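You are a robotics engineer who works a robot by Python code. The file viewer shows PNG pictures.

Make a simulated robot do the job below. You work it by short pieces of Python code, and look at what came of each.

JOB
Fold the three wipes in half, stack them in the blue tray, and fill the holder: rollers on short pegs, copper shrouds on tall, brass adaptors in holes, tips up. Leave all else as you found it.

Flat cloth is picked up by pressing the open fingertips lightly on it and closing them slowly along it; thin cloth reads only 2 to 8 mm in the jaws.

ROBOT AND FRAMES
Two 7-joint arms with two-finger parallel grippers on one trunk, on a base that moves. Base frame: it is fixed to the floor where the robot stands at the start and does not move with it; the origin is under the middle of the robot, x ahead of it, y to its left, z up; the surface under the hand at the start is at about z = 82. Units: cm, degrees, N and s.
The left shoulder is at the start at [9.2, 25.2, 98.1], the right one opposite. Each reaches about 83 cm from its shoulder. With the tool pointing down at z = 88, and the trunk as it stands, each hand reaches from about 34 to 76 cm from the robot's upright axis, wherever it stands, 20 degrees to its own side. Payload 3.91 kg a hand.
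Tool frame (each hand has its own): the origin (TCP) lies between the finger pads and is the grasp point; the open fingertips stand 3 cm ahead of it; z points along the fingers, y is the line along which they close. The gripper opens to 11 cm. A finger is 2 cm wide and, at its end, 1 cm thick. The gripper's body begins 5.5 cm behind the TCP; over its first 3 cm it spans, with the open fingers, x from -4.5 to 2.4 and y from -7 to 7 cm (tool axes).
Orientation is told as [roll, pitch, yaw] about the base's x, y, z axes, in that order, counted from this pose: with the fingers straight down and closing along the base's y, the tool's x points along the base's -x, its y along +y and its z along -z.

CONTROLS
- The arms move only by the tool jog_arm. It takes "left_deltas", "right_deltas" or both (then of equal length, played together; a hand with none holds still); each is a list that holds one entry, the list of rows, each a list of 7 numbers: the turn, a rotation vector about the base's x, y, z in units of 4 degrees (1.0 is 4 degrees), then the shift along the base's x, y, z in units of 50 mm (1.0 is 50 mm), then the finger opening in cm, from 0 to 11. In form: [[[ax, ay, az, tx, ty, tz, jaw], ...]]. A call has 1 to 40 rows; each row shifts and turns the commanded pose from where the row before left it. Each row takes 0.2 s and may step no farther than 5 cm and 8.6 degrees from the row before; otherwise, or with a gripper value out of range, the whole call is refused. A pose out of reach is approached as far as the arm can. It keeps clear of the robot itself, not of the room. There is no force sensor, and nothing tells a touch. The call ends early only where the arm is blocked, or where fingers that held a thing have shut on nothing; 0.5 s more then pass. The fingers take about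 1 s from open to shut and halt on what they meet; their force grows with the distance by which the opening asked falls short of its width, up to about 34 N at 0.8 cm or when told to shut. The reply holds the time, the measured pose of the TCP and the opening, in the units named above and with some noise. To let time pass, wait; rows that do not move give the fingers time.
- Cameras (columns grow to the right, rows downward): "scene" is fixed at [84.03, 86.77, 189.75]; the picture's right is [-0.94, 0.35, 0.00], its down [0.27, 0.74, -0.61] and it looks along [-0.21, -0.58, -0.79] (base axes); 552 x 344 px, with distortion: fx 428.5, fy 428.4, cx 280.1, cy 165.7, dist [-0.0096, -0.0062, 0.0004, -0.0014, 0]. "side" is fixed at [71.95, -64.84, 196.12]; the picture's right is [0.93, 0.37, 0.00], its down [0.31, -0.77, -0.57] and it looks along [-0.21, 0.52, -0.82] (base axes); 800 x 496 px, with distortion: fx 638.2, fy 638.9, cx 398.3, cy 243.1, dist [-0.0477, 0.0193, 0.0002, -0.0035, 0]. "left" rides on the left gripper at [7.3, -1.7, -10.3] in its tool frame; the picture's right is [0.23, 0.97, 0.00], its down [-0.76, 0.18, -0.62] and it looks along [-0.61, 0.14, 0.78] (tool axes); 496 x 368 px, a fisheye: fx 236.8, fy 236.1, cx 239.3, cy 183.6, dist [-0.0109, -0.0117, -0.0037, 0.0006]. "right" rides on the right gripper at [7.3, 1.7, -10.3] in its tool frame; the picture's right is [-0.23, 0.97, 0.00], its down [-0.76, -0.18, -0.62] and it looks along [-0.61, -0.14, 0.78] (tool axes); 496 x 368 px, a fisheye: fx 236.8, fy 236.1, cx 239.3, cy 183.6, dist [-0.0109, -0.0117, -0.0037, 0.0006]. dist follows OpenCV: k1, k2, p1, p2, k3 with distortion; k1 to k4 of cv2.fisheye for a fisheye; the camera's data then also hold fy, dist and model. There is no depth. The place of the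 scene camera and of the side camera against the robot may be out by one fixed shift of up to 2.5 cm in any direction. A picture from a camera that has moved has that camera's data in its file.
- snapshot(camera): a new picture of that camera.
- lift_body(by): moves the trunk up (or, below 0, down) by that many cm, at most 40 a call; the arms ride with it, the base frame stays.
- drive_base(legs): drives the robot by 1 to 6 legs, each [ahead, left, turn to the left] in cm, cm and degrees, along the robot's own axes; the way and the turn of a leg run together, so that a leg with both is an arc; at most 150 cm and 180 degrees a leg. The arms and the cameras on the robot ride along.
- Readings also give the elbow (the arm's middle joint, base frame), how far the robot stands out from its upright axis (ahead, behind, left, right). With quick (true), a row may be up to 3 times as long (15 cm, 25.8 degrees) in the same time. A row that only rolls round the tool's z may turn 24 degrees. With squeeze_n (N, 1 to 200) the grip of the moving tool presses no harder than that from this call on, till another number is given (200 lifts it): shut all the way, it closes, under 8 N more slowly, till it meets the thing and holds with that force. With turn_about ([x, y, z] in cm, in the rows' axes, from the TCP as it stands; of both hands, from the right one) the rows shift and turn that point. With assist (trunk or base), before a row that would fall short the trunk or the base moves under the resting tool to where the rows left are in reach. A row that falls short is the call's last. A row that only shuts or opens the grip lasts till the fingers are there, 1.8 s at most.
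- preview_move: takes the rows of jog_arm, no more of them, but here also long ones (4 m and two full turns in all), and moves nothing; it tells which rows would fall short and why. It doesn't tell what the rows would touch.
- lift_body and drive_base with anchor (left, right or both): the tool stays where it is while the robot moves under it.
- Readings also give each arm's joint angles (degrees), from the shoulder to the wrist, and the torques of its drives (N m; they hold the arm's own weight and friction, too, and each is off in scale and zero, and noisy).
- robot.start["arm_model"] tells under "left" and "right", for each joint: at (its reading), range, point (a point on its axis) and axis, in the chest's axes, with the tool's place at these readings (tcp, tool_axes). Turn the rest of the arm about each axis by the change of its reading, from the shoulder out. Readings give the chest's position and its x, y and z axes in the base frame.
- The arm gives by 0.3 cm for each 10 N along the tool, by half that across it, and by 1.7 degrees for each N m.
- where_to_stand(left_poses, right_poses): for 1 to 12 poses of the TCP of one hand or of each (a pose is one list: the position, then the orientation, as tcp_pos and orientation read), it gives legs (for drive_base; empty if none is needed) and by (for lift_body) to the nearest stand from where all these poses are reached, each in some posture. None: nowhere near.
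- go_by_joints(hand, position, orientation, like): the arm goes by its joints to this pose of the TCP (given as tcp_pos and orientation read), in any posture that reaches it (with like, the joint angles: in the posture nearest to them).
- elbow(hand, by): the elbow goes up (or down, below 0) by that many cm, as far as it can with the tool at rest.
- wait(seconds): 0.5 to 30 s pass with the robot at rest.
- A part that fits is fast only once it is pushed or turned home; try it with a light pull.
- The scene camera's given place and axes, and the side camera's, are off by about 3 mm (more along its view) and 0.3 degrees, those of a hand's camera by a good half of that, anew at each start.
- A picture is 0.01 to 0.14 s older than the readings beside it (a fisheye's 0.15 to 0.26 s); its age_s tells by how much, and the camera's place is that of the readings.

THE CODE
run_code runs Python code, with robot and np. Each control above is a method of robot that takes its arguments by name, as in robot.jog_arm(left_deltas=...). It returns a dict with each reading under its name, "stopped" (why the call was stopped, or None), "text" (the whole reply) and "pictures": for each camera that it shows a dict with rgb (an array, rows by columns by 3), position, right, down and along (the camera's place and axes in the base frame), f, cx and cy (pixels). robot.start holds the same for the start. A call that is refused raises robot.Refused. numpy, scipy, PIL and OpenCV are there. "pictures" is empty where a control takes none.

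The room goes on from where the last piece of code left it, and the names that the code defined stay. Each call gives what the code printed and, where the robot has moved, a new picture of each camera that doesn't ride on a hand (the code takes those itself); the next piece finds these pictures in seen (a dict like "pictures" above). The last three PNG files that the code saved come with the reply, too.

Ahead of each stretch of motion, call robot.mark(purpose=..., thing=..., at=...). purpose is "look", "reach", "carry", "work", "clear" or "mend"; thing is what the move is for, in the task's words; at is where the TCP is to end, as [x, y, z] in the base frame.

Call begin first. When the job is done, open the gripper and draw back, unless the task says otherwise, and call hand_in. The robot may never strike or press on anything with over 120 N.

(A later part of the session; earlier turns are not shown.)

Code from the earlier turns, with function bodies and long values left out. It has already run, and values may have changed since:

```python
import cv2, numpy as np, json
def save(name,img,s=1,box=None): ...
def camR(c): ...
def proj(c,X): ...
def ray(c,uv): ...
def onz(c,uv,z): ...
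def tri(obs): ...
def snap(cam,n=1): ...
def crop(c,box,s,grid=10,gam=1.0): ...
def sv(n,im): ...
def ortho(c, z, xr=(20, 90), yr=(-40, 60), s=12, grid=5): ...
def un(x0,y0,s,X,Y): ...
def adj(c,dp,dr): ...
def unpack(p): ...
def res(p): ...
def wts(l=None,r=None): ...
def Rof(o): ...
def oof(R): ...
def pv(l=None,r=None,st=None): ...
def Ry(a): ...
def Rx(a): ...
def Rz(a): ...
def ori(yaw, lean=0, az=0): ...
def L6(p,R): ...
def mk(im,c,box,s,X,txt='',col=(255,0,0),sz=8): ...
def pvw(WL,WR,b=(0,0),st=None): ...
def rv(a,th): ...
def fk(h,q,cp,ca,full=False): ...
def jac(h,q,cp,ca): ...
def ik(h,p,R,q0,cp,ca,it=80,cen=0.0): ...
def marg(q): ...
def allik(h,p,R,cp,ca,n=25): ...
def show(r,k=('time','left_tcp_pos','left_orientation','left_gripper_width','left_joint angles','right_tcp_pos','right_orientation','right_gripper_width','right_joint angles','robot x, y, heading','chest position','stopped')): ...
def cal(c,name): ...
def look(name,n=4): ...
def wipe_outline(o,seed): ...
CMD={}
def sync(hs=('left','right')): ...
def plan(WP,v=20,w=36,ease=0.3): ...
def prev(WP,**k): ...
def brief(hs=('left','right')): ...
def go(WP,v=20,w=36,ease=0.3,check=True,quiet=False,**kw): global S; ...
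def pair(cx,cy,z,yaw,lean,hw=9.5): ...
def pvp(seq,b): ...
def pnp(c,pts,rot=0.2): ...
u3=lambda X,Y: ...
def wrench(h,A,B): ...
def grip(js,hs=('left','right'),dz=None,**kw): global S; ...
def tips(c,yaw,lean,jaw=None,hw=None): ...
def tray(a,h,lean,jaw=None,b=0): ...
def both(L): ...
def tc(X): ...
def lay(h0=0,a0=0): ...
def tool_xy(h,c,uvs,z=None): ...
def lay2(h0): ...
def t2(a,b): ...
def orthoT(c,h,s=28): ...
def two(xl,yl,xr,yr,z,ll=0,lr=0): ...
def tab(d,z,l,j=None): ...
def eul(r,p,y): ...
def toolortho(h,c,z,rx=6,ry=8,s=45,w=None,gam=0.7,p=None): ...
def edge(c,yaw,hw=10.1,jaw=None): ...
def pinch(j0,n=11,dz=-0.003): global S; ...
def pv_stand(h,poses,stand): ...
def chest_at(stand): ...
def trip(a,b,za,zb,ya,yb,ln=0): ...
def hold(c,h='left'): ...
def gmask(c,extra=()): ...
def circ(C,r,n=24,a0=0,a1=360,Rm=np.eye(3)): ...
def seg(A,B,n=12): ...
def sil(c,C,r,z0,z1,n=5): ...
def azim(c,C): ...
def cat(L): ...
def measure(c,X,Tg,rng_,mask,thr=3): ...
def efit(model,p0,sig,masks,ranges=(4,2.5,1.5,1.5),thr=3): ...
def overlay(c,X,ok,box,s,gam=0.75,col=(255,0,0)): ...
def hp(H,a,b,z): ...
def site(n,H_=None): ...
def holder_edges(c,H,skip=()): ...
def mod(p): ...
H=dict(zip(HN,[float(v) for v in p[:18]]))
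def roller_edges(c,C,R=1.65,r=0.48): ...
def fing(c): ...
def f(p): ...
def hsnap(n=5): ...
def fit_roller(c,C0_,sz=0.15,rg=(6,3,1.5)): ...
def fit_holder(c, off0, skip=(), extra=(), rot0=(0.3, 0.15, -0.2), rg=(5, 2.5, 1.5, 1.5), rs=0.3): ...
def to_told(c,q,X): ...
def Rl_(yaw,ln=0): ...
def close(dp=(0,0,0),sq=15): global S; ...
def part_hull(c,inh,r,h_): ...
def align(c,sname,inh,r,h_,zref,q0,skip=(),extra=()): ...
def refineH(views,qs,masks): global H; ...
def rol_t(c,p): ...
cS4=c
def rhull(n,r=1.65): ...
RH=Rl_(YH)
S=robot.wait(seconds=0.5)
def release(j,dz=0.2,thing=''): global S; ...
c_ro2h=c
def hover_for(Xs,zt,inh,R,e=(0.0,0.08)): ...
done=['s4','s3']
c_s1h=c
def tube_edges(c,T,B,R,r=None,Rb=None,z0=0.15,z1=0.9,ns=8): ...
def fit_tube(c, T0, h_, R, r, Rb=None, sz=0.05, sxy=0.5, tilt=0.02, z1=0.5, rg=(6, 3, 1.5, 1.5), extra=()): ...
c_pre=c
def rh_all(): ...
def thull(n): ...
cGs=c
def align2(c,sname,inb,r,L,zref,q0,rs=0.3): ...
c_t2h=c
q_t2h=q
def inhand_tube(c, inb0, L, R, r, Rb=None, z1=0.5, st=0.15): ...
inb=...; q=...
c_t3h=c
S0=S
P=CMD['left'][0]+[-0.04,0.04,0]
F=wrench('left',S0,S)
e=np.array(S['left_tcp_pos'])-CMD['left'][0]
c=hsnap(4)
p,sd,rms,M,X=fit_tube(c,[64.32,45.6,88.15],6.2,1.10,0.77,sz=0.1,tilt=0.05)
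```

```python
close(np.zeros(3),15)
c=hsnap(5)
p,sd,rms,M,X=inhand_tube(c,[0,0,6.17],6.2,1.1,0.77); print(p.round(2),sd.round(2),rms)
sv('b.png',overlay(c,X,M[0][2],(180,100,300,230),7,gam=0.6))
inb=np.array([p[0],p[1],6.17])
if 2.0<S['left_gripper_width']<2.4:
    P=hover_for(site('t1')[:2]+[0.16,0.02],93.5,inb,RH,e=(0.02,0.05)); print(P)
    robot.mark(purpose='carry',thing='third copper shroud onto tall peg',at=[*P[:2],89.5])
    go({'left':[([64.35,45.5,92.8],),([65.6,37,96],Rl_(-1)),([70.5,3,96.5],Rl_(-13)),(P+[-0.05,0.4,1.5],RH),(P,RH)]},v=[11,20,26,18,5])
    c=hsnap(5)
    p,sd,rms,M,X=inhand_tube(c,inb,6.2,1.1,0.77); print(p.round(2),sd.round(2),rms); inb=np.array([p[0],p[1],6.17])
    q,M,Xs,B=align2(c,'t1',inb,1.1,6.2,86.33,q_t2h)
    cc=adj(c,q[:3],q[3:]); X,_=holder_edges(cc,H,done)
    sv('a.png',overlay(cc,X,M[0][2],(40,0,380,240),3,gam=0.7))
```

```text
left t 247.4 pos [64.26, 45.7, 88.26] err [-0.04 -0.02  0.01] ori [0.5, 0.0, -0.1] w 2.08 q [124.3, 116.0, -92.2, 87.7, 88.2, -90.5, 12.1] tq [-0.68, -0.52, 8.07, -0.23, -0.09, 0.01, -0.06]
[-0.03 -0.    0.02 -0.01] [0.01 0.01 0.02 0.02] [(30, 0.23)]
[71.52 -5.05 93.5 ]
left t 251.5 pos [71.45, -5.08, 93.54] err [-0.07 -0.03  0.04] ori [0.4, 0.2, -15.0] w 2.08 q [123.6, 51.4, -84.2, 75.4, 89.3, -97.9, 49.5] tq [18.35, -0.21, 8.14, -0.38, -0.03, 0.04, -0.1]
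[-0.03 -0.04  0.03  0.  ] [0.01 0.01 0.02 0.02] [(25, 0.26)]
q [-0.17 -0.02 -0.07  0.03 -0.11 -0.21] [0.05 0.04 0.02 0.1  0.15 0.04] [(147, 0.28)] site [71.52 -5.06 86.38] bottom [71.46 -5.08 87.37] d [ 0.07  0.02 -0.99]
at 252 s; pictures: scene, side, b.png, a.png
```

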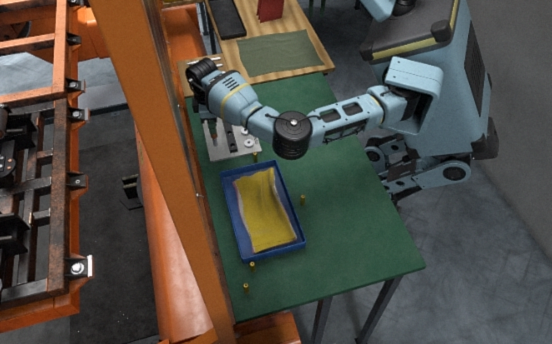

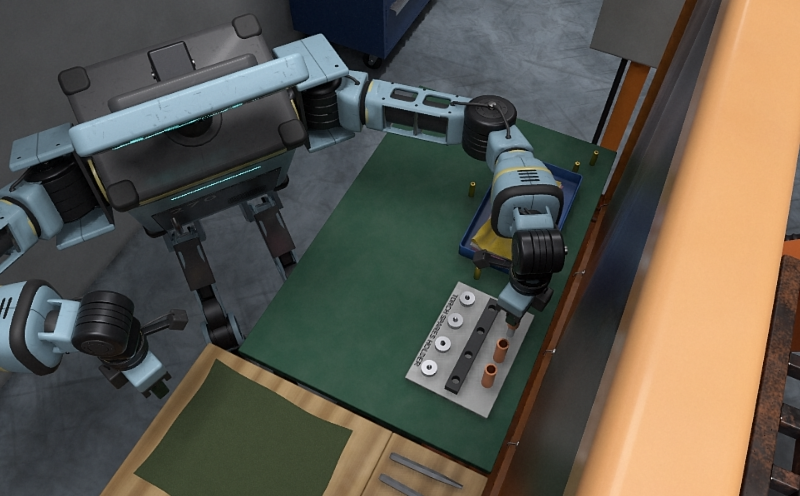

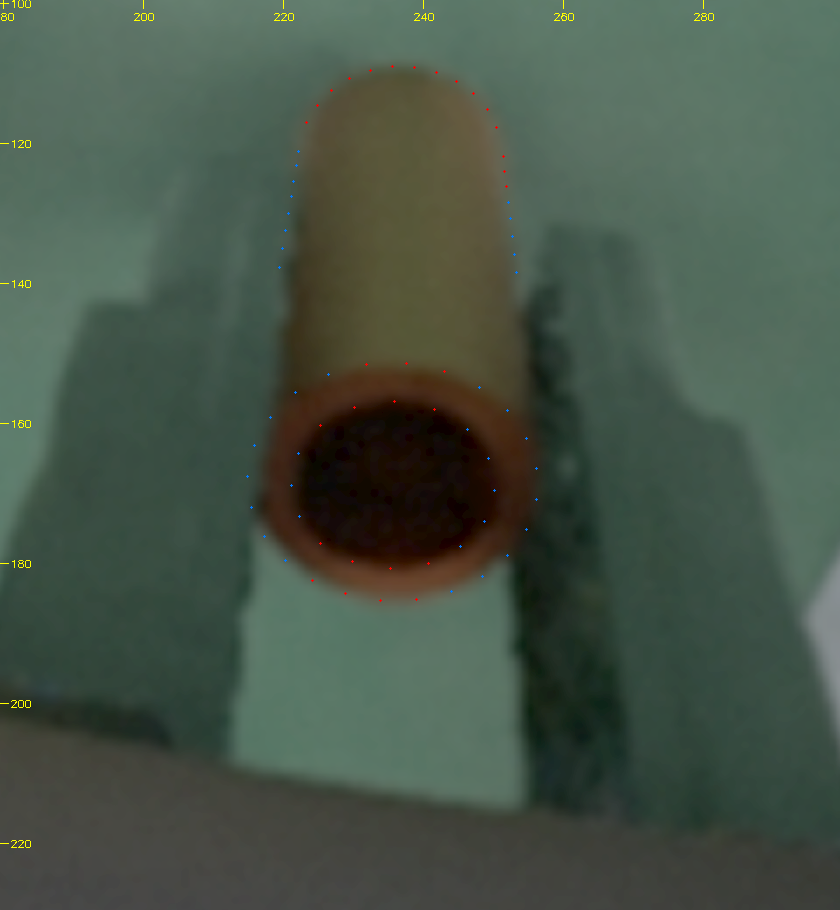

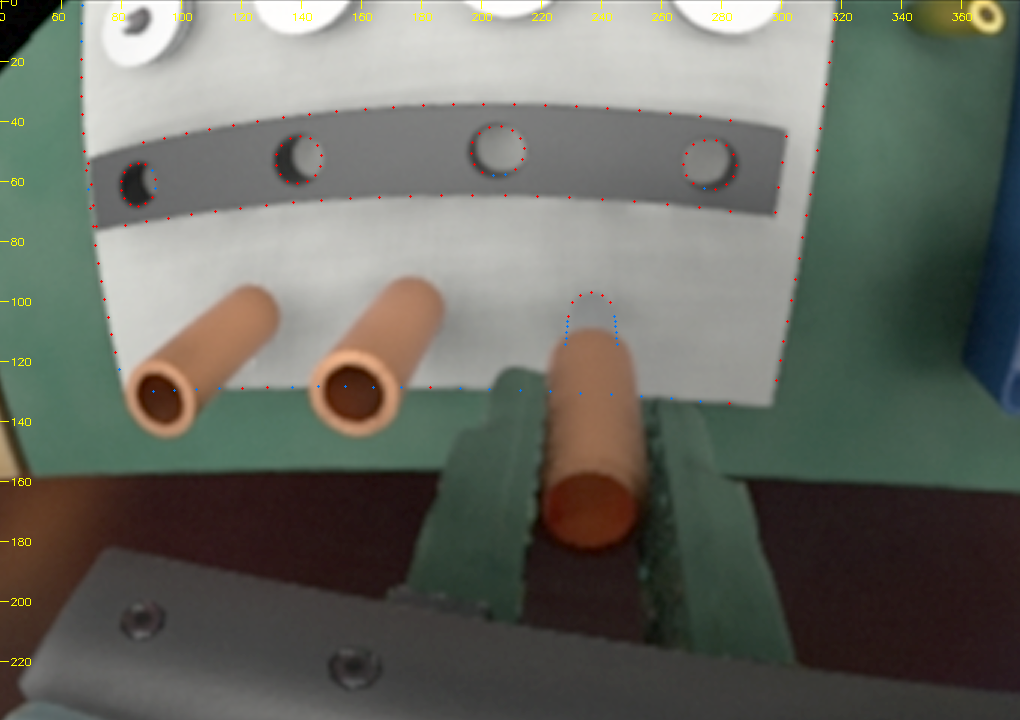

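```python
c_t1h=c;q_t1h=q;S0=S
P=CMD['left'][0]+[0.04,0.01,0]
go({'left':[([*P[:2],93.0],),([*P[:2],91.3],)]},v=[3,2.5])
F=wrench('left',S0,S); print(F)
e=np.array(S['left_tcp_pos'])-CMD['left'][0]
if e[2]<0.12 and np.abs(F[0]).max()<3.5:
    go({'left':[([*P[:2],89.25],)]},v=3); print(wrench('left',S0,S))
c=hsnap(5); c_t1d=c
sv('b.png',crop(c,(110,10,330,220),4,gam=0.7))
sv('a.png',crop(c_t1h,(180,25,310,80),8,gam=0.8))
```

```text
left t 252.9 pos [71.53, -5.02, 91.33] err [-0.03  0.02  0.03] ori [0.4, 0.2, -15.1] w 2.08 q [121.2, 51.7, -84.3, 75.8, 88.4, -95.7, 49.4] tq [18.35, 0.65, 8.1, -0.04, -0.04, 0.09, -0.06]
(array([ 0.8, -1.6, -0.6]), array([ 0.  ,  0.86, -0.04,  0.34, -0.01,  0.05,  0.04]))
left t 254.2 pos [71.45, -4.98, 89.43] err [-0.11  0.06  0.18] ori [0.4, 0.1, -15.1] w 2.08 q [119.1, 52.0, -84.4, 76.3, 87.5, -93.6, 49.6] tq [16.63, 0.32, 7.2, -0.45, 0.05, 0.05, -0.12]
(array([ 0.2, -0.9,  2.9]), array([-1.72,  0.53, -0.94, -0.07,  0.08,  0.01, -0.02]))
at 254 s; pictures: scene, side, b.png, a.png
```

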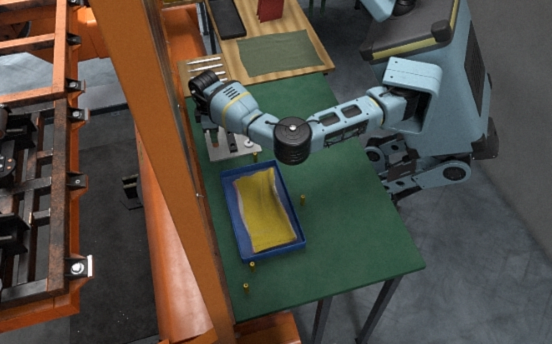

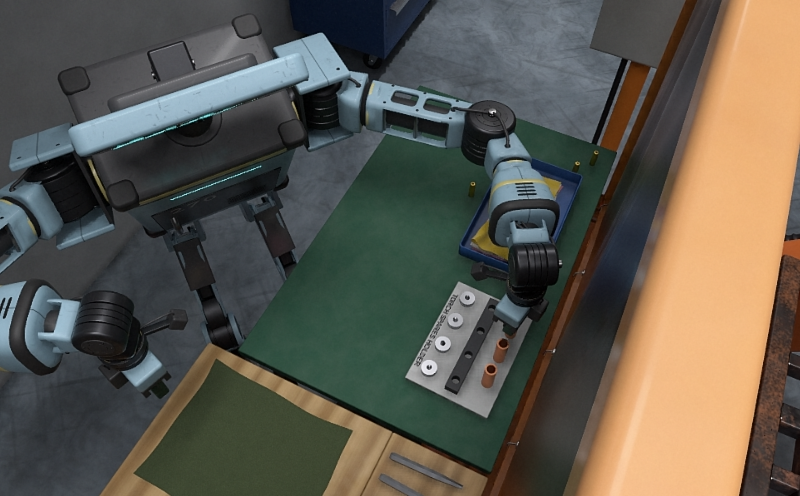

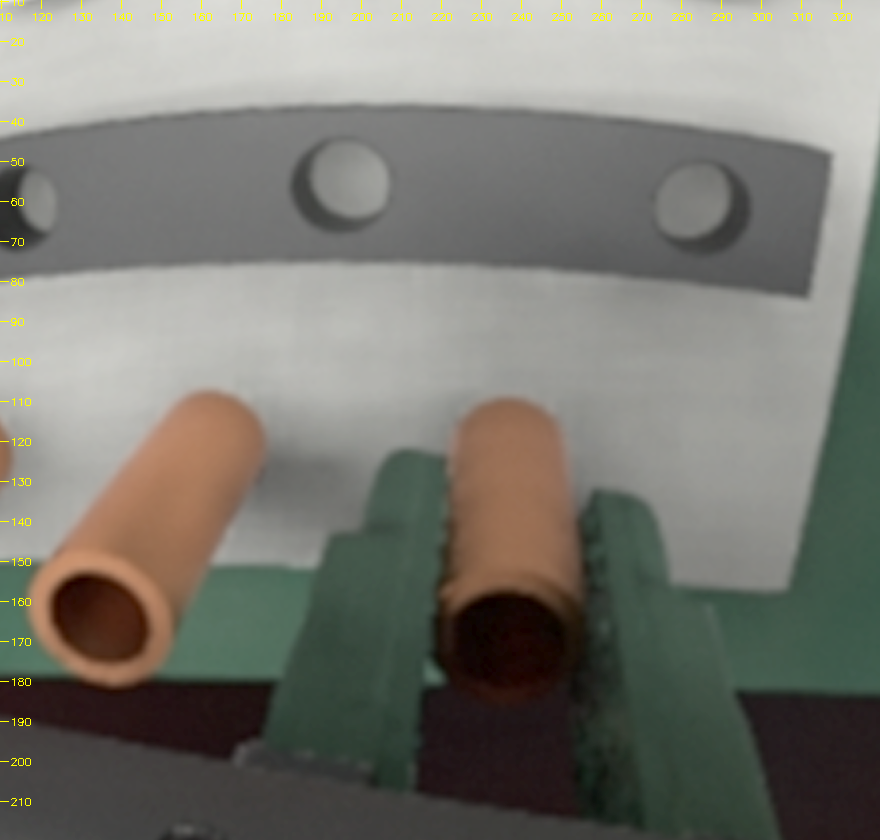

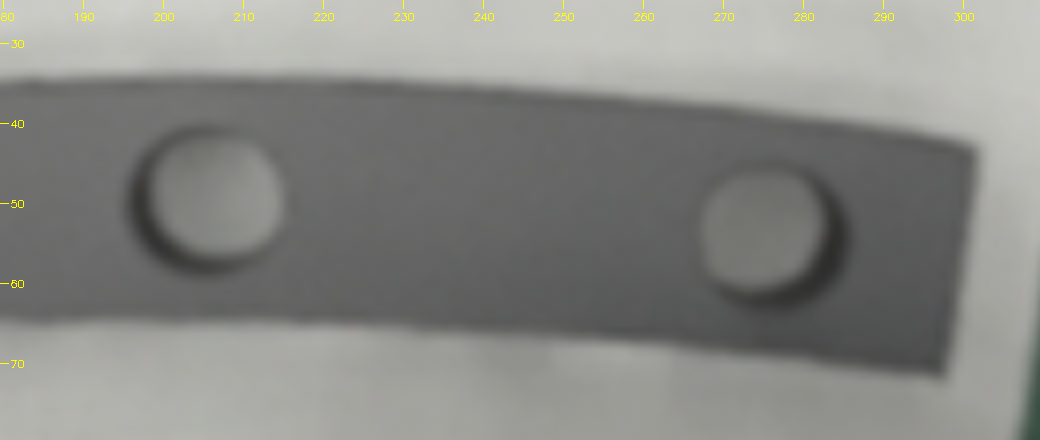

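```python
def hull_in(c,inb,r,L):
    B=c['p']+c['R']@np.array(inb); T=c['p']+c['R']@(np.array(inb)-[0,0,L])
    return np.vstack([circ(B,r+0.15,16)[0],circ(T,r+0.15,16)[0]])
RS=['s1','s2','s3','s4']
def hl(L): return [rhull(n) if n[0]=='s' else thull(n) for n in L]
views=[(c_t1d,RS+['t2','t3','t1'],[0,0,6.2],1.1,6.2),(c_t1h,RS+['t2','t3'],[0,0,6.2],1.1,6.2),(c_t2h,RS,[0,0,6.2],1.1,6.2),(c_t3h,RS+['t2'],[0,0,6.2],1.1,6.2),(c_s1h,['s2','s3','s4'],[0,0,3.2],1.5,1.2),(cS4,['s4'],[0,0,3.2],1.5,1.2)]
masks=[gmask(v[0],[hull_in(v[0],*v[2:]),*hl(v[1])]) for v in views]
keys=['rh','wb','lb','zb','a0','a1','hb','as','at','rt','rs']
ksig=[.1,.1,.1,.2,.2,.2,.2,.2,.2,.05,.05]
H0=dict(H); H0['rh']=0.78
def model(p):
    Hh=dict(H0); Hh.update(dict(zip(keys,p[:len(keys)]))); out=[]
    for i,v in enumerate(views):
        q=p[len(keys)+6*i:][:6]; d=adj(v[0],q[:3],q[3:]); out.append((d,*holder_edges(d,Hh,v[1])))
    return out
q0=[[-.1,0,-.15,.2,.2,-.22]]*4+[[.03,.05,-.15,.2,.6,-.25],[0.05,0,-.4,.3,.5,-.12]]
p0=np.r_[[H0[k] for k in keys],np.ravel(q0)]
p,sd,rms,M=efit(model,p0,np.r_[ksig,np.tile([.2,.2,.2,.3,.3,.3],len(views))],masks,(3,2,1.2,1.2))
print(dict(zip(keys,zip(p[:11].round(3),sd[:11].round(3))))); print(p[11:].reshape(-1,6).round(2)); print(rms)
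pB=p; MM=model(p)
sv('a.png',overlay(MM[0][0],MM[0][1],M[0][2],(100,20,330,170),5,gam=0.8))
sv('b.png',overlay(MM[4][0],MM[4][1],M[4][2],(100,70,300,220),5,gam=0.6))
```

```text
{'rh': (np.float64(0.743), np.float64(0.002)), 'wb': (np.float64(1.279), np.float64(0.003)), 'lb': (np.float64(10.363), np.float64(0.008)), 'zb': (np.float64(84.423), np.float64(0.012)), 'a0': (np.float64(-8.838), np.float64(0.013)), 'a1': (np.float64(7.923), np.float64(0.012)), 'hb': (np.float64(11.721), np.float64(0.009)), 'as': (np.float64(-5.422), np.float64(0.014)), 'at': (np.float64(5.194), np.float64(0.009)), 'rt': (np.float64(0.71), np.float64(0.006)), 'rs': (np.float64(0.404), np.float64(0.007))}
[[-0.03  0.02 -0.37 -0.08  0.28 -0.19]
 [-0.04  0.06 -0.12 -0.18  0.25 -0.24]
 [-0.09 -0.03 -0.04  0.1   0.23 -0.23]
 [-0.03 -0.12 -0.13  0.4   0.18 -0.2 ]
 [-0.07 -0.02 -0.09  0.24  0.45 -0.2 ]
 [ 0.    0.01 -0.58  0.3   0.42 -0.14]]
[(134, 0.08), (148, 0.08), (191, 0.09), (171, 0.08), (87, 0.09), (119, 0.18)]
at 254 s; pictures: a.png, b.png
```

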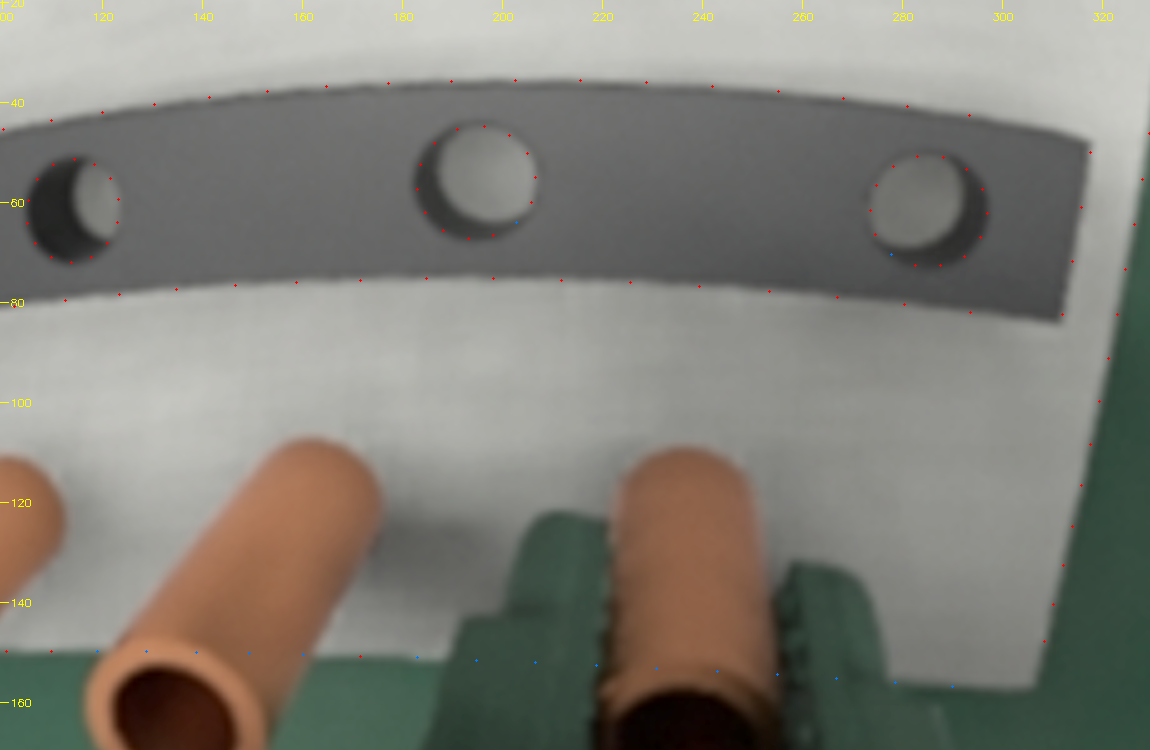

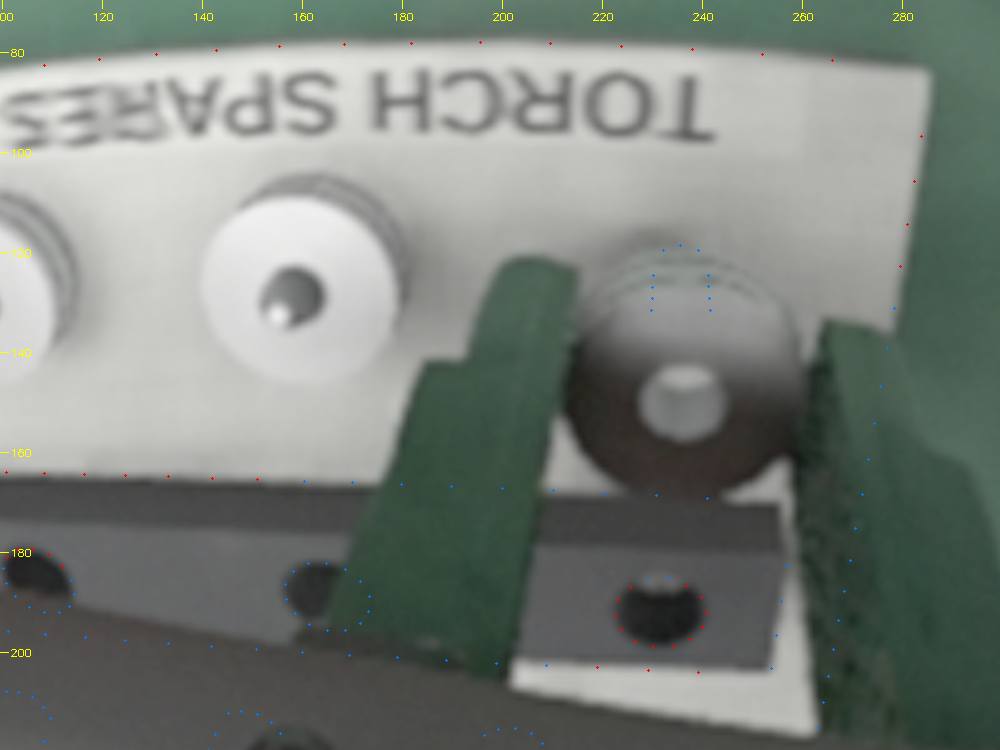

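```python
for n,k in (('t1d',c_t1d),('t1h',c_t1h),('t2h',c_t2h),('s1h',c_s1h),('S4',cS4),('ro2h',c_ro2h),('Gs',cGs),('pre',c_pre)):
    print(n,k['p'],(k['R'].T@(k['position']-k['p'])).round(2),(k['R'].T@k['along']).round(3),k.get('age_s'))
print(S['text'])
# pre / post closing pictures of the first shroud
for k in (c_pre,cGs):
    q,sd,rms,M=fit_holder(k,[0.0,0.0,-0.2],skip=RS,extra=hl(RS),rot0=(0.15,0.4,-0.22),rs=0.1); print(q.round(2),sd.round(2),rms)
```

```text
t1d [71.45 -4.98 89.43] [  7.03  -1.49 -10.3 ] [-0.61  0.14  0.78] 0.228
t1h [71.45 -5.08 93.54] [  7.06  -1.48 -10.29] [-0.61  0.14  0.78] 0.253
t2h [ 70.84 -10.7   93.48] [  7.02  -1.49 -10.32] [-0.61  0.14  0.78] 0.24
s1h [61.24 -1.18 89.06] [  7.    -1.5  -10.33] [-0.61  0.14  0.78] 0.241
S4 [ 59.55 -17.98  86.46] [  7.03  -1.48 -10.33] [-0.61  0.14  0.78] 0.235
ro2h [69.6  43.05 88.25] [  7.06  -1.46 -10.31] [-0.61  0.14  0.78] 0.237
Gs [55.62  5.01 88.46] [  7.02  -1.46 -10.32] [-0.61  0.14  0.78] 0.23
pre [55.65  5.04 88.4 ] [  7.03  -1.49 -10.31] [-0.61  0.14  0.78] 0.242
time: 254.2
left_tcp_pos: [71.45, -4.98, 89.43]
left_orientation: [0.4, 0.1, -15.1]
left_gripper_width: 2.08
left_joint angles: [119.1, 52.0, -84.4, 76.3, 87.5, -93.6, 49.6]
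left_joint torques: [16.63, 0.32, 7.2, -0.45, 0.05, 0.05, -0.12]
left_elbow: [55.59, 21.3, 106.79]
right_tcp_pos: [20.37, -42.62, 98.48]
right_orientation: [0.2, 0.0, -111.0]
right_gripper_width: 2.9
right_joint angles: [143.9, 49.8, -99.0, 116.4, -73.7, 91.0, -43.8]
right_joint torques: [9.65, 1.41, 10.02, -1.86, 0.27, 0.1, -0.24]
right_elbow: [-8.7, -53.01, 116.0]
left joints allow a turn about the tool's z of: [220.0, -120.0]
trunk travel left (down, up): [-34.1, 17.3]
robot x, y, heading: [0.47, 3.29, -40.7]
stands out: [64.0, 31.0, 56.0, 56.0]
chest position: [4.75, -0.49, 108.48]
chest axes: [[0.649, -0.5531, -0.5224], [0.6486, 0.7611, 0.0001], [0.3975, -0.3389, 0.8527]]
[ 0.02 -0.   -0.14  0.15  0.45 -0.22] [0.04 0.03 0.06 0.09 0.1  0.07] [(39, 0.12)]
[ 0.08 -0.28 -0.44  0.14  0.43 -0.2 ] [0.05 0.16 0.11 0.09 0.1  0.07] [(32, 0.11)]
at 254 s; pictures: none, as the robot has not moved
```

```python
Hold=dict(H); H.update(dict(zip(keys,[float(v) for v in pB[:11]])))
q=pB[11:].reshape(-1,6)[4]; cc=adj(c_s1h,q[:3],q[3:])
for uv in ((387,85),(378,120),(362,165)): print(np.round(onz(cc,uv,85.35),2))
for uv in ((362,88),(352,130),(341,165)): print(np.round(onz(cc,uv,81.9),2))
m=lambda p:[(cc,*tube_edges(cc,[p[0],p[1],p[2]],[p[0],p[1],81.88],p[3],p[4],Rb=p[5],z1=0.6))]
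p,sd,rms,M2=efit(m,[61.22,5.24,86.18,0.5,0.22,0.62],[.3,.3,.3,.1,.1,.1],[gmask(c_s1h)])
print(p.round(2),rms,to_told(c_s1h,q,[p[0],p[1],84.5]).round(2))
sv('a.png',crop(c_pre,(220,170,270,220),16,gam=0.6))
for y in(-15,-40): print(pv([[71.4,-5,94,RH],[61.3,5.25,92,Rl_(y)],[61.3,5.25,87.05,Rl_(y)],[61.3,5,93,Rl_(y)],[64.9,-18.5,92,RH],[64.9,-18.5,88,RH]]))
```

```text
[[56.9   9.17 85.35]]
[[59.61  8.97 85.35]]
[[63.51  8.56 85.35]]
[[58.21  9.14 81.9 ]]
[[62.12  8.88 81.9 ]]
[[65.81  8.53 81.9 ]]
[61.26  5.38 85.91  0.52  0.24  0.7 ] [(67, 0.12)] [61.43  5.36 84.63]
every row is in reach
every row is in reach
at 254 s; pictures: scene, side, a.png
```

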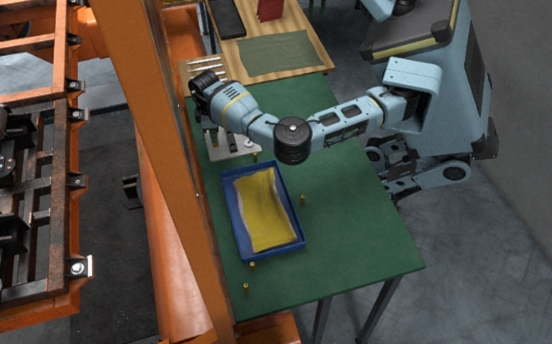

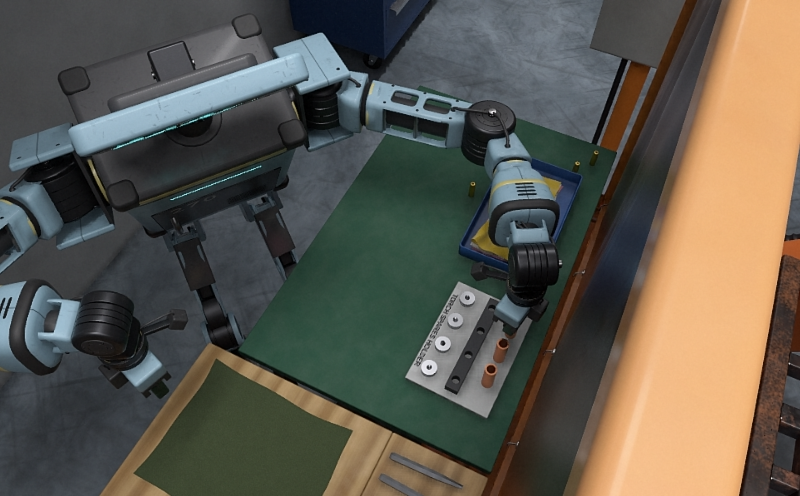

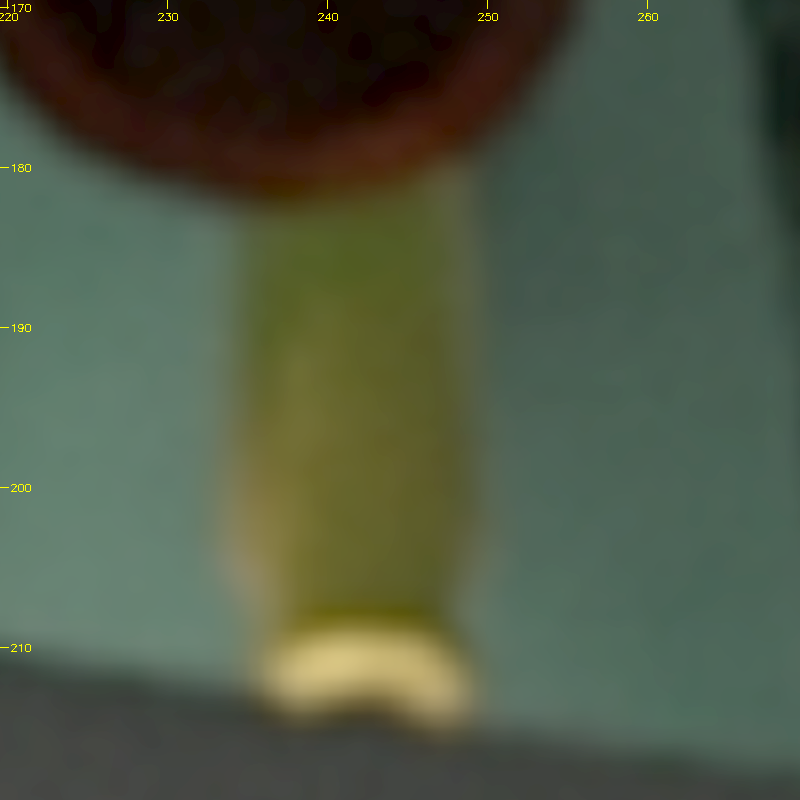

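```python
release(3.4,0.2,'third copper shroud on tall peg'); done.append('t1')
robot.mark(purpose='reach',thing='brass adaptor',at=[61.38,5.32,87.05])
go({'left':[([71.4,-4.9,93.6],RH,3.4),([66.5,0.2,94.6],RH,2.9),([61.6,5.1,91],RH,2.7),([61.4,5.33,87.1],RH,2.7)]},v=[11,16,16,6])
c=hsnap(5)
p,sd,rms,M,X=fit_tube(c,[61.4,5.33,86.15],4.05,0.52,0.24,Rb=0.69,sz=0.1,tilt=0.05,z1=0.7)
print(p.round(2),sd.round(2),rms)
sv('b.png',overlay(c,X,M[0][2],(200,105,280,185),11,gam=0.6))
sv('a.png',crop(c,(0,0,496,368),2,grid=50))
```

```text
left t 254.7 pos [71.45, -4.98, 89.38] err [-0.11  0.06 -0.07] ori [0.4, 0.1, -15.1] w 3.38 q [119.1, 52.0, -84.4, 76.4, 87.5, -93.6, 49.6] tq [18.52, 0.65, 8.03, -0.34, 0.05, -0.1, -0.11]
left t 257.5 pos [61.36, 5.34, 87.08] err [-0.04  0.01 -0.02] ori [0.4, 0.0, -15.1] w 2.77 q [114.5, 75.7, -85.0, 111.9, 87.7, -89.5, 61.5] tq [11.17, 2.17, 8.03, 0.06, -0.06, 0.07, -0.07]
[61.58  5.3  85.81  0.02 -0.  ] [0.05 0.01 0.07 0.02 0.01] [(42, 0.15)]
at 258 s; pictures: scene, side, b.png, a.png
```

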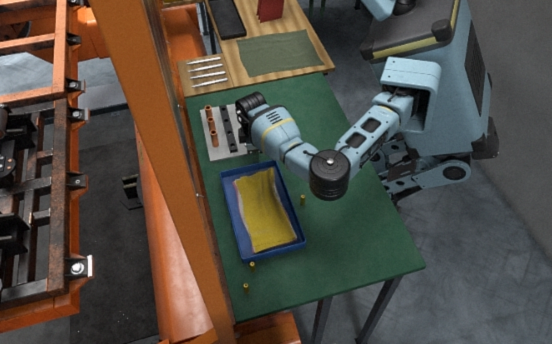

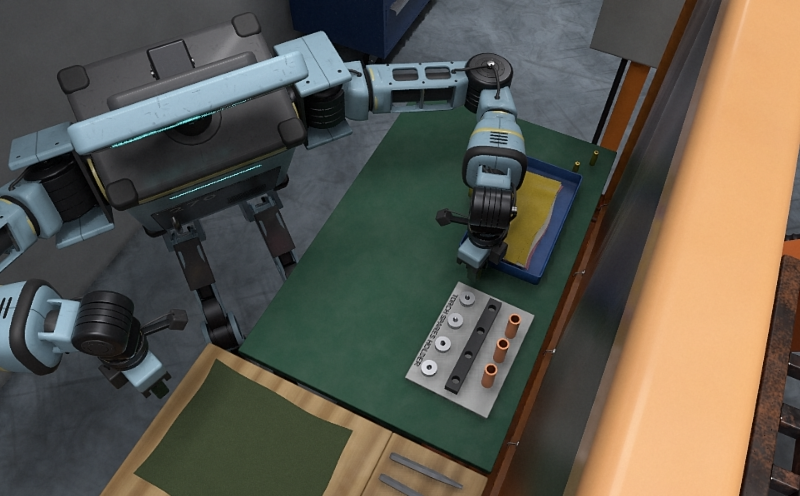

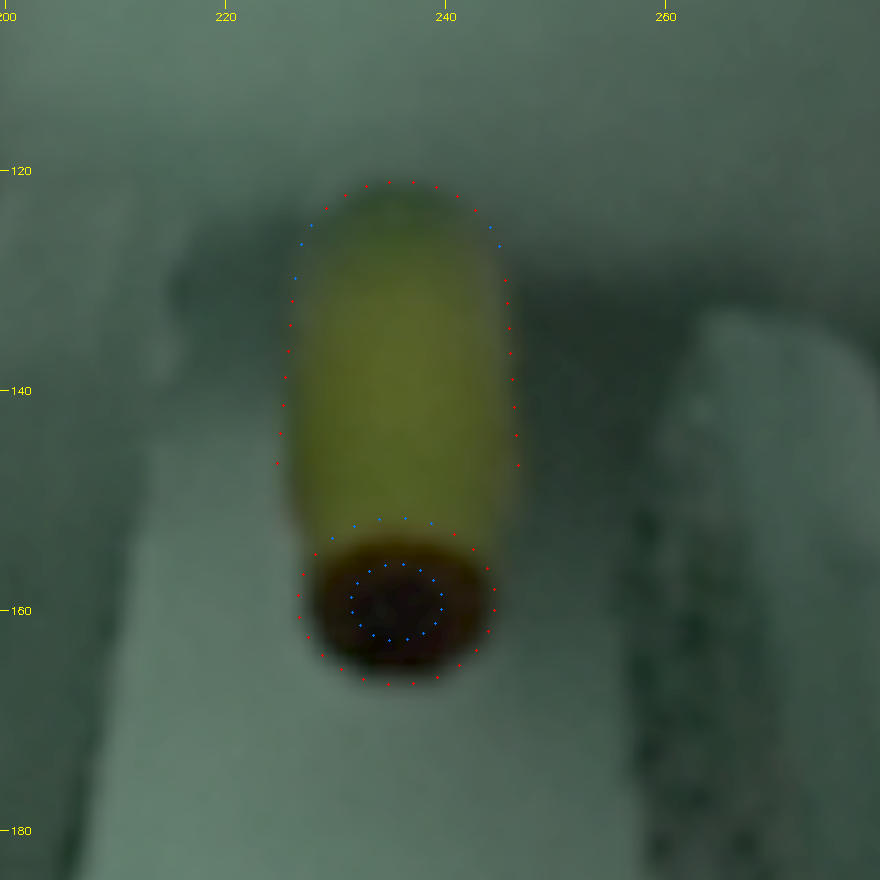

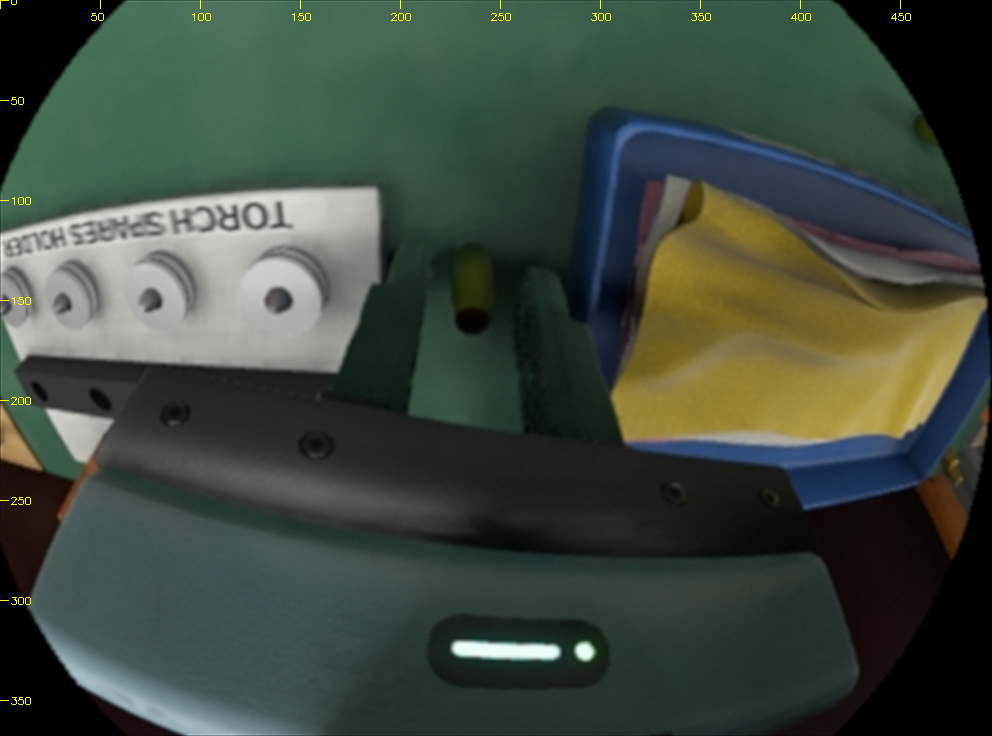

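```python
close(np.zeros(3),15)
c=hsnap(8); cA=c
q,sd,rms,M=fit_holder(c,[0.0,0.0,-0.25],skip=done,extra=rh_all(),rot0=(0.15,0.4,-0.22),rs=0.15); print(q.round(2),sd.round(2),rms)
print('table told',to_told(c,q,[61.26,5.3,81.87]).round(2))
p,sd,rms,M,X=inhand_tube(c,[0,0,4.92],4.05,0.50,None,Rb=0.69,z1=0.45); print(p.round(2),sd.round(2),rms)
sv('b.png',overlay(c,X,M[0][2],(200,105,280,185),11,gam=0.6))
```

```text
left t 259.2 pos [61.36, 5.35, 87.13] err [-0.04  0.02  0.03] ori [0.4, 0.0, -15.1] w 1.23 q [114.6, 75.7, -84.9, 111.9, 87.7, -89.5, 61.5] tq [11.89, 1.95, 8.25, -0.09, 0.04, -0.05, -0.08]
[-0.08 -0.03 -0.37  0.11  0.38 -0.13] [0.03 0.02 0.05 0.08 0.13 0.05] [(89, 0.14)]
table told [61.44  5.32 82.29]
[-0.14 -0.01 -0.02  0.  ] [0.02 0.07 0.03 0.05] [(5, 0.17)]
at 259 s; pictures: scene, side, b.png
```

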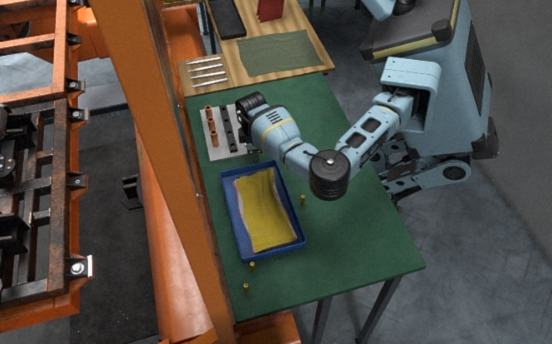

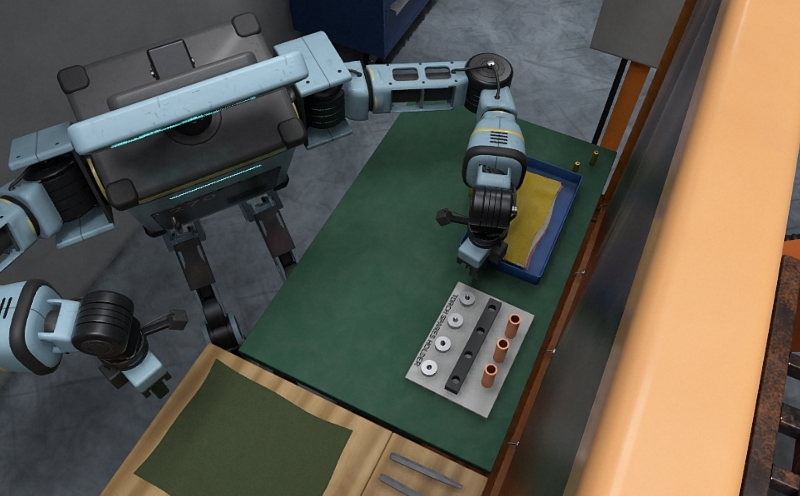

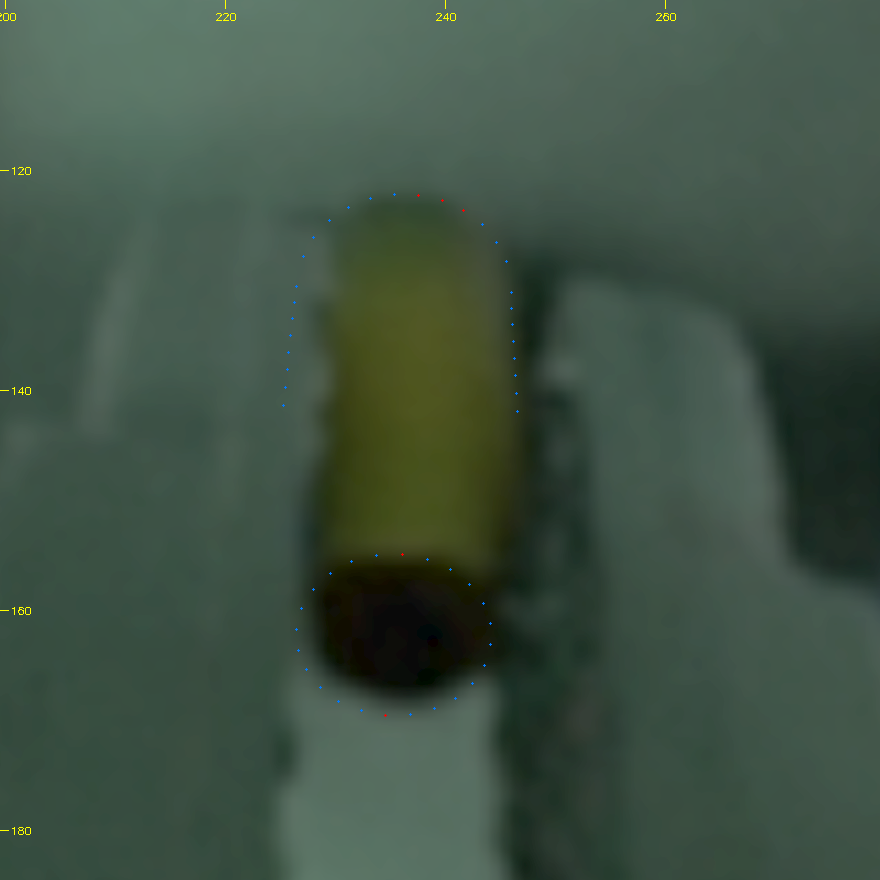

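```python
inb=np.array([-0.10,-0.01,4.84])
P=hover_for(site('h4')[:2]+[0.12,0.0],90.15,inb,RH,e=(0.04,0.03)); print(P)
robot.mark(purpose='carry',thing='brass adaptor into hole',at=[*P[:2],88.1])
go({'left':[([61.4,5.1,90.8],),([62.6,-1,93.2],),([64.5,-15,93],),(P+[0,0.2,1.5],RH),(P,RH)]},v=[11,16,20,14,4])
S=robot.wait(seconds=0.5)
c=hsnap(8)
q,M,Xs,B=align2(c,'h4',inb,0.7,4.05,84.42,np.array([-0.03,-0.03,-0.35,.25,.4,-.18]))
cc=adj(c,q[:3],q[3:]); X,_=holder_edges(cc,H,done)
sv('a.png',overlay(cc,X,M[0][2],(150,0,450,220),3,gam=0.7))
sv('b.png',crop(c,(200,100,280,180),11,gam=0.55))
```

```text
[ 64.82 -18.46  90.15]
left t 262.1 pos [64.74, -18.44, 90.16] err [-0.08  0.02  0.01] ori [0.5, 0.0, -15.0] w 1.23 q [119.8, 33.5, -84.5, 70.6, 87.0, -94.4, 62.3] tq [20.43, -0.4, 7.66, -0.25, -0.05, 0.06, -0.11]
q [-0.08  0.09 -0.32  0.01  0.34 -0.39] [0.04 0.03 0.02 0.08 0.12 0.05] [(142, 0.25)] site [ 64.93 -18.54  84.78] bottom [ 64.84 -18.45  85.29] d [ 0.09 -0.08 -0.51]
at 263 s; pictures: scene, side, a.png, b.png
```

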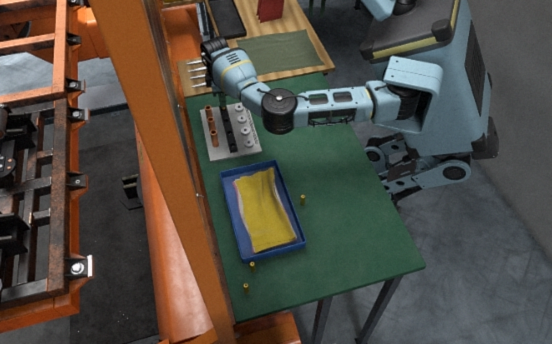

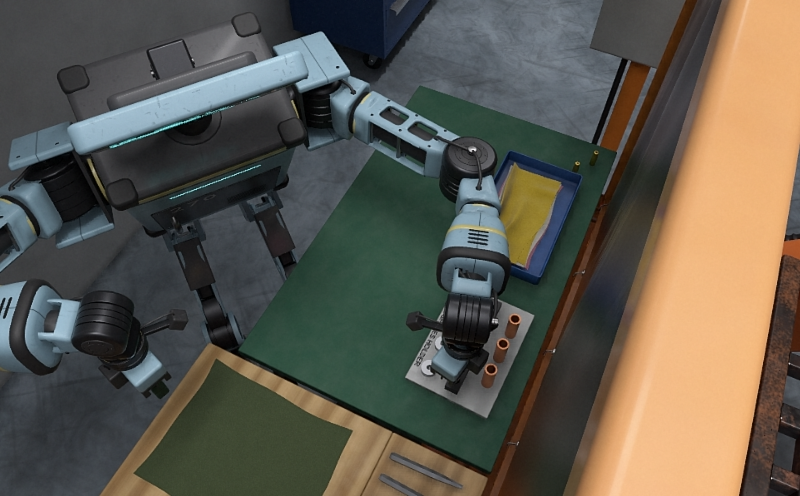

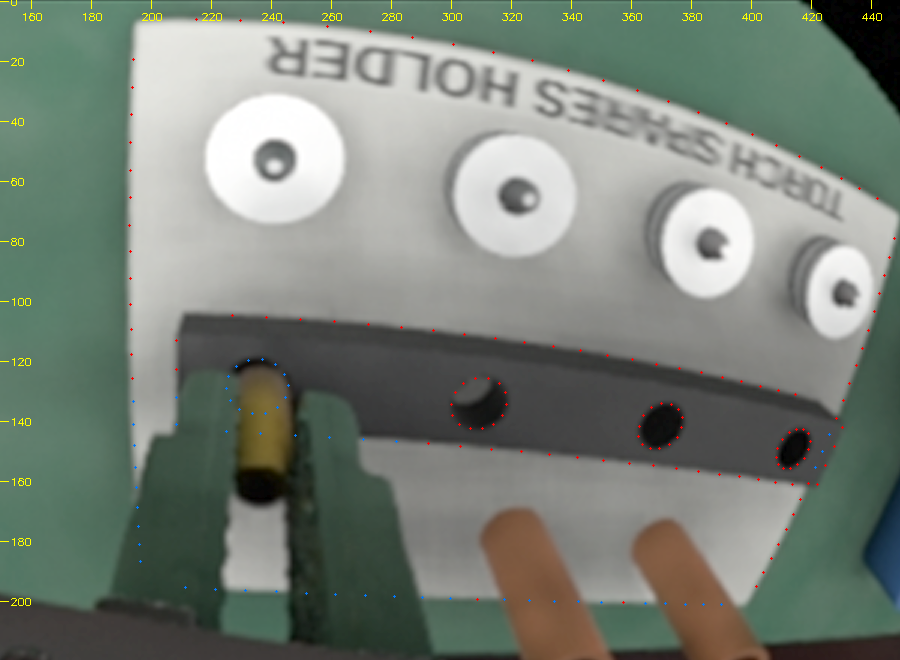

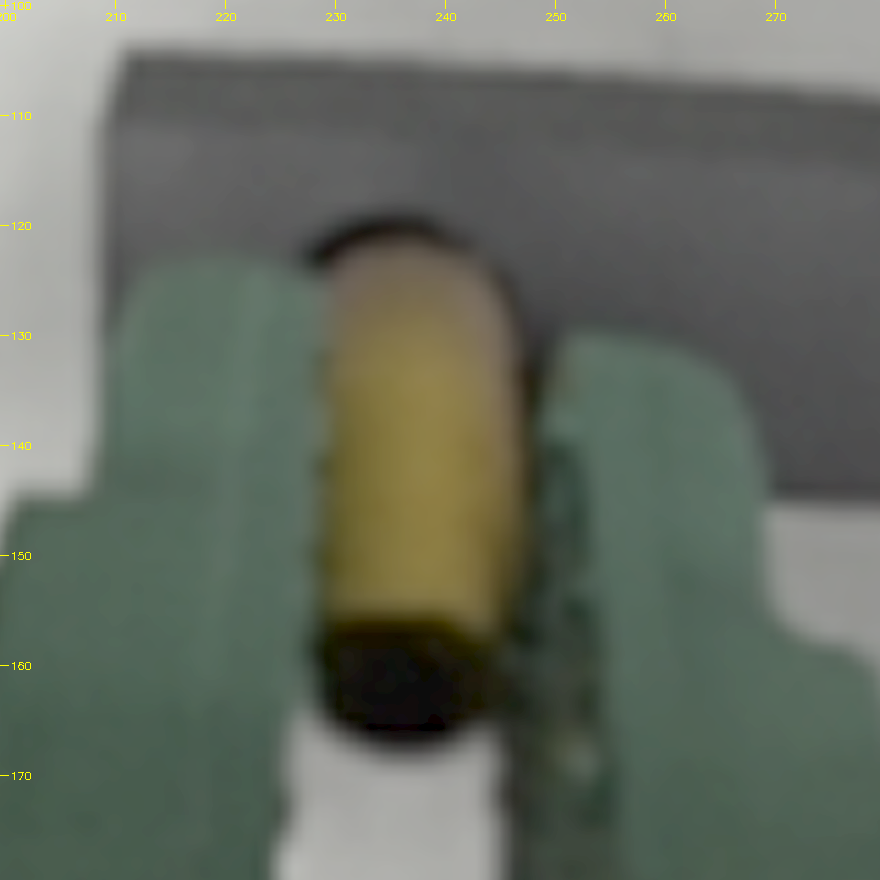

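```python
c_h4h=c;q_h4h=q
def arcs(c,Xs,B,rh=0.743,ra=0.67):
    a=azim(c,Xs)
    return circ(Xs,rh,16,a-75,a+75),circ(B,ra,16,a-85,a+85)
def show(c,Xs,B,ra=0.67,box=(218,110,258,145),s=24,gam=0.55):
    (X1,_),(X2,_)=arcs(c,Xs,B,ra=ra); im=crop(c,box,s,5,gam)
    for X,col in((X1,(255,0,0)),(X2,(0,255,255))):
        for uv in proj(c,X): cv2.circle(im,(int(round((uv[0]-box[0])*s+(s-1)/2)),int(round((uv[1]-box[1])*s+(s-1)/2))),3,col,-1)
    return im
sv('a.png',show(c,Xs,B))
np.set_printoptions(linewidth=200)
g=c['rgb'].astype(int)
print('cols',list(range(225,250)))
for r in range(116,131): print(r,g[r,225:250,0])
sv('b.png',overlay(cc,X,M[0][2],(185,95,335,160),7,gam=0.6))
```

```text
cols [225, 226, 227, 228, 229, 230, 231, 232, 233, 234, 235, 236, 237, 238, 239, 240, 241, 242, 243, 244, 245, 246, 247, 248, 249]
116 [44 44 43 43 44 44 45 45 44 43 42 41 40 38 36 36 35 35 35 36 35 36 37 38 38]
117 [42 43 43 44 44 45 45 45 44 42 41 40 39 37 36 36 35 35 35 35 35 36 36 37 37]
118 [42 42 42 43 43 43 43 41 39 36 34 33 33 34 34 35 35 35 35 35 35 36 35 36 36]
119 [41 41 41 41 39 35 31 26 23 21 20 19 20 22 26 31 33 35 34 34 35 35 35 36 36]
120 [40 40 38 36 30 22 16 11  7  7  8  9 10 11 16 24 29 31 32 34 35 35 35 35 35]
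121 [39 37 32 26 18 10  6  6  8 12 15 16 17 15 14 18 22 25 29 32 33 34 34 34 34]
122 [37 34 24 15  7  6 12 20 26 29 31 34 35 32 27 24 23 24 29 31 32 33 33 33 33]
123 [36 31 21 10  7 16 29 38 44 45 47 50 50 48 45 42 38 35 34 30 29 31 32 32 31]
124 [39 35 28 21 21 31 43 50 53 54 56 57 57 56 55 54 50 46 40 31 25 27 30 30 30]
125 [42 40 38 35 37 44 52 56 57 57 58 59 60 60 60 60 59 57 49 36 24 22 27 29 30]
126 [43 43 45 46 48 51 56 58 59 60 60 61 63 62 62 64 64 64 60 46 30 22 25 28 28]
127 [43 43 45 48 52 54 57 59 61 62 62 64 66 66 66 66 67 68 65 55 39 23 22 25 26]
128 [42 43 44 47 51 55 58 60 63 64 65 68 69 70 70 69 69 70 68 61 46 27 21 23 23]
129 [41 42 43 47 51 55 60 63 65 68 70 72 73 74 75 73 72 72 70 64 52 32 21 20 20]
130 [41 42 44 46 51 56 60 65 68 71 74 76 78 78 79 77 75 73 71 67 55 36 21 18 17]
at 263 s; pictures: a.png, b.png
```

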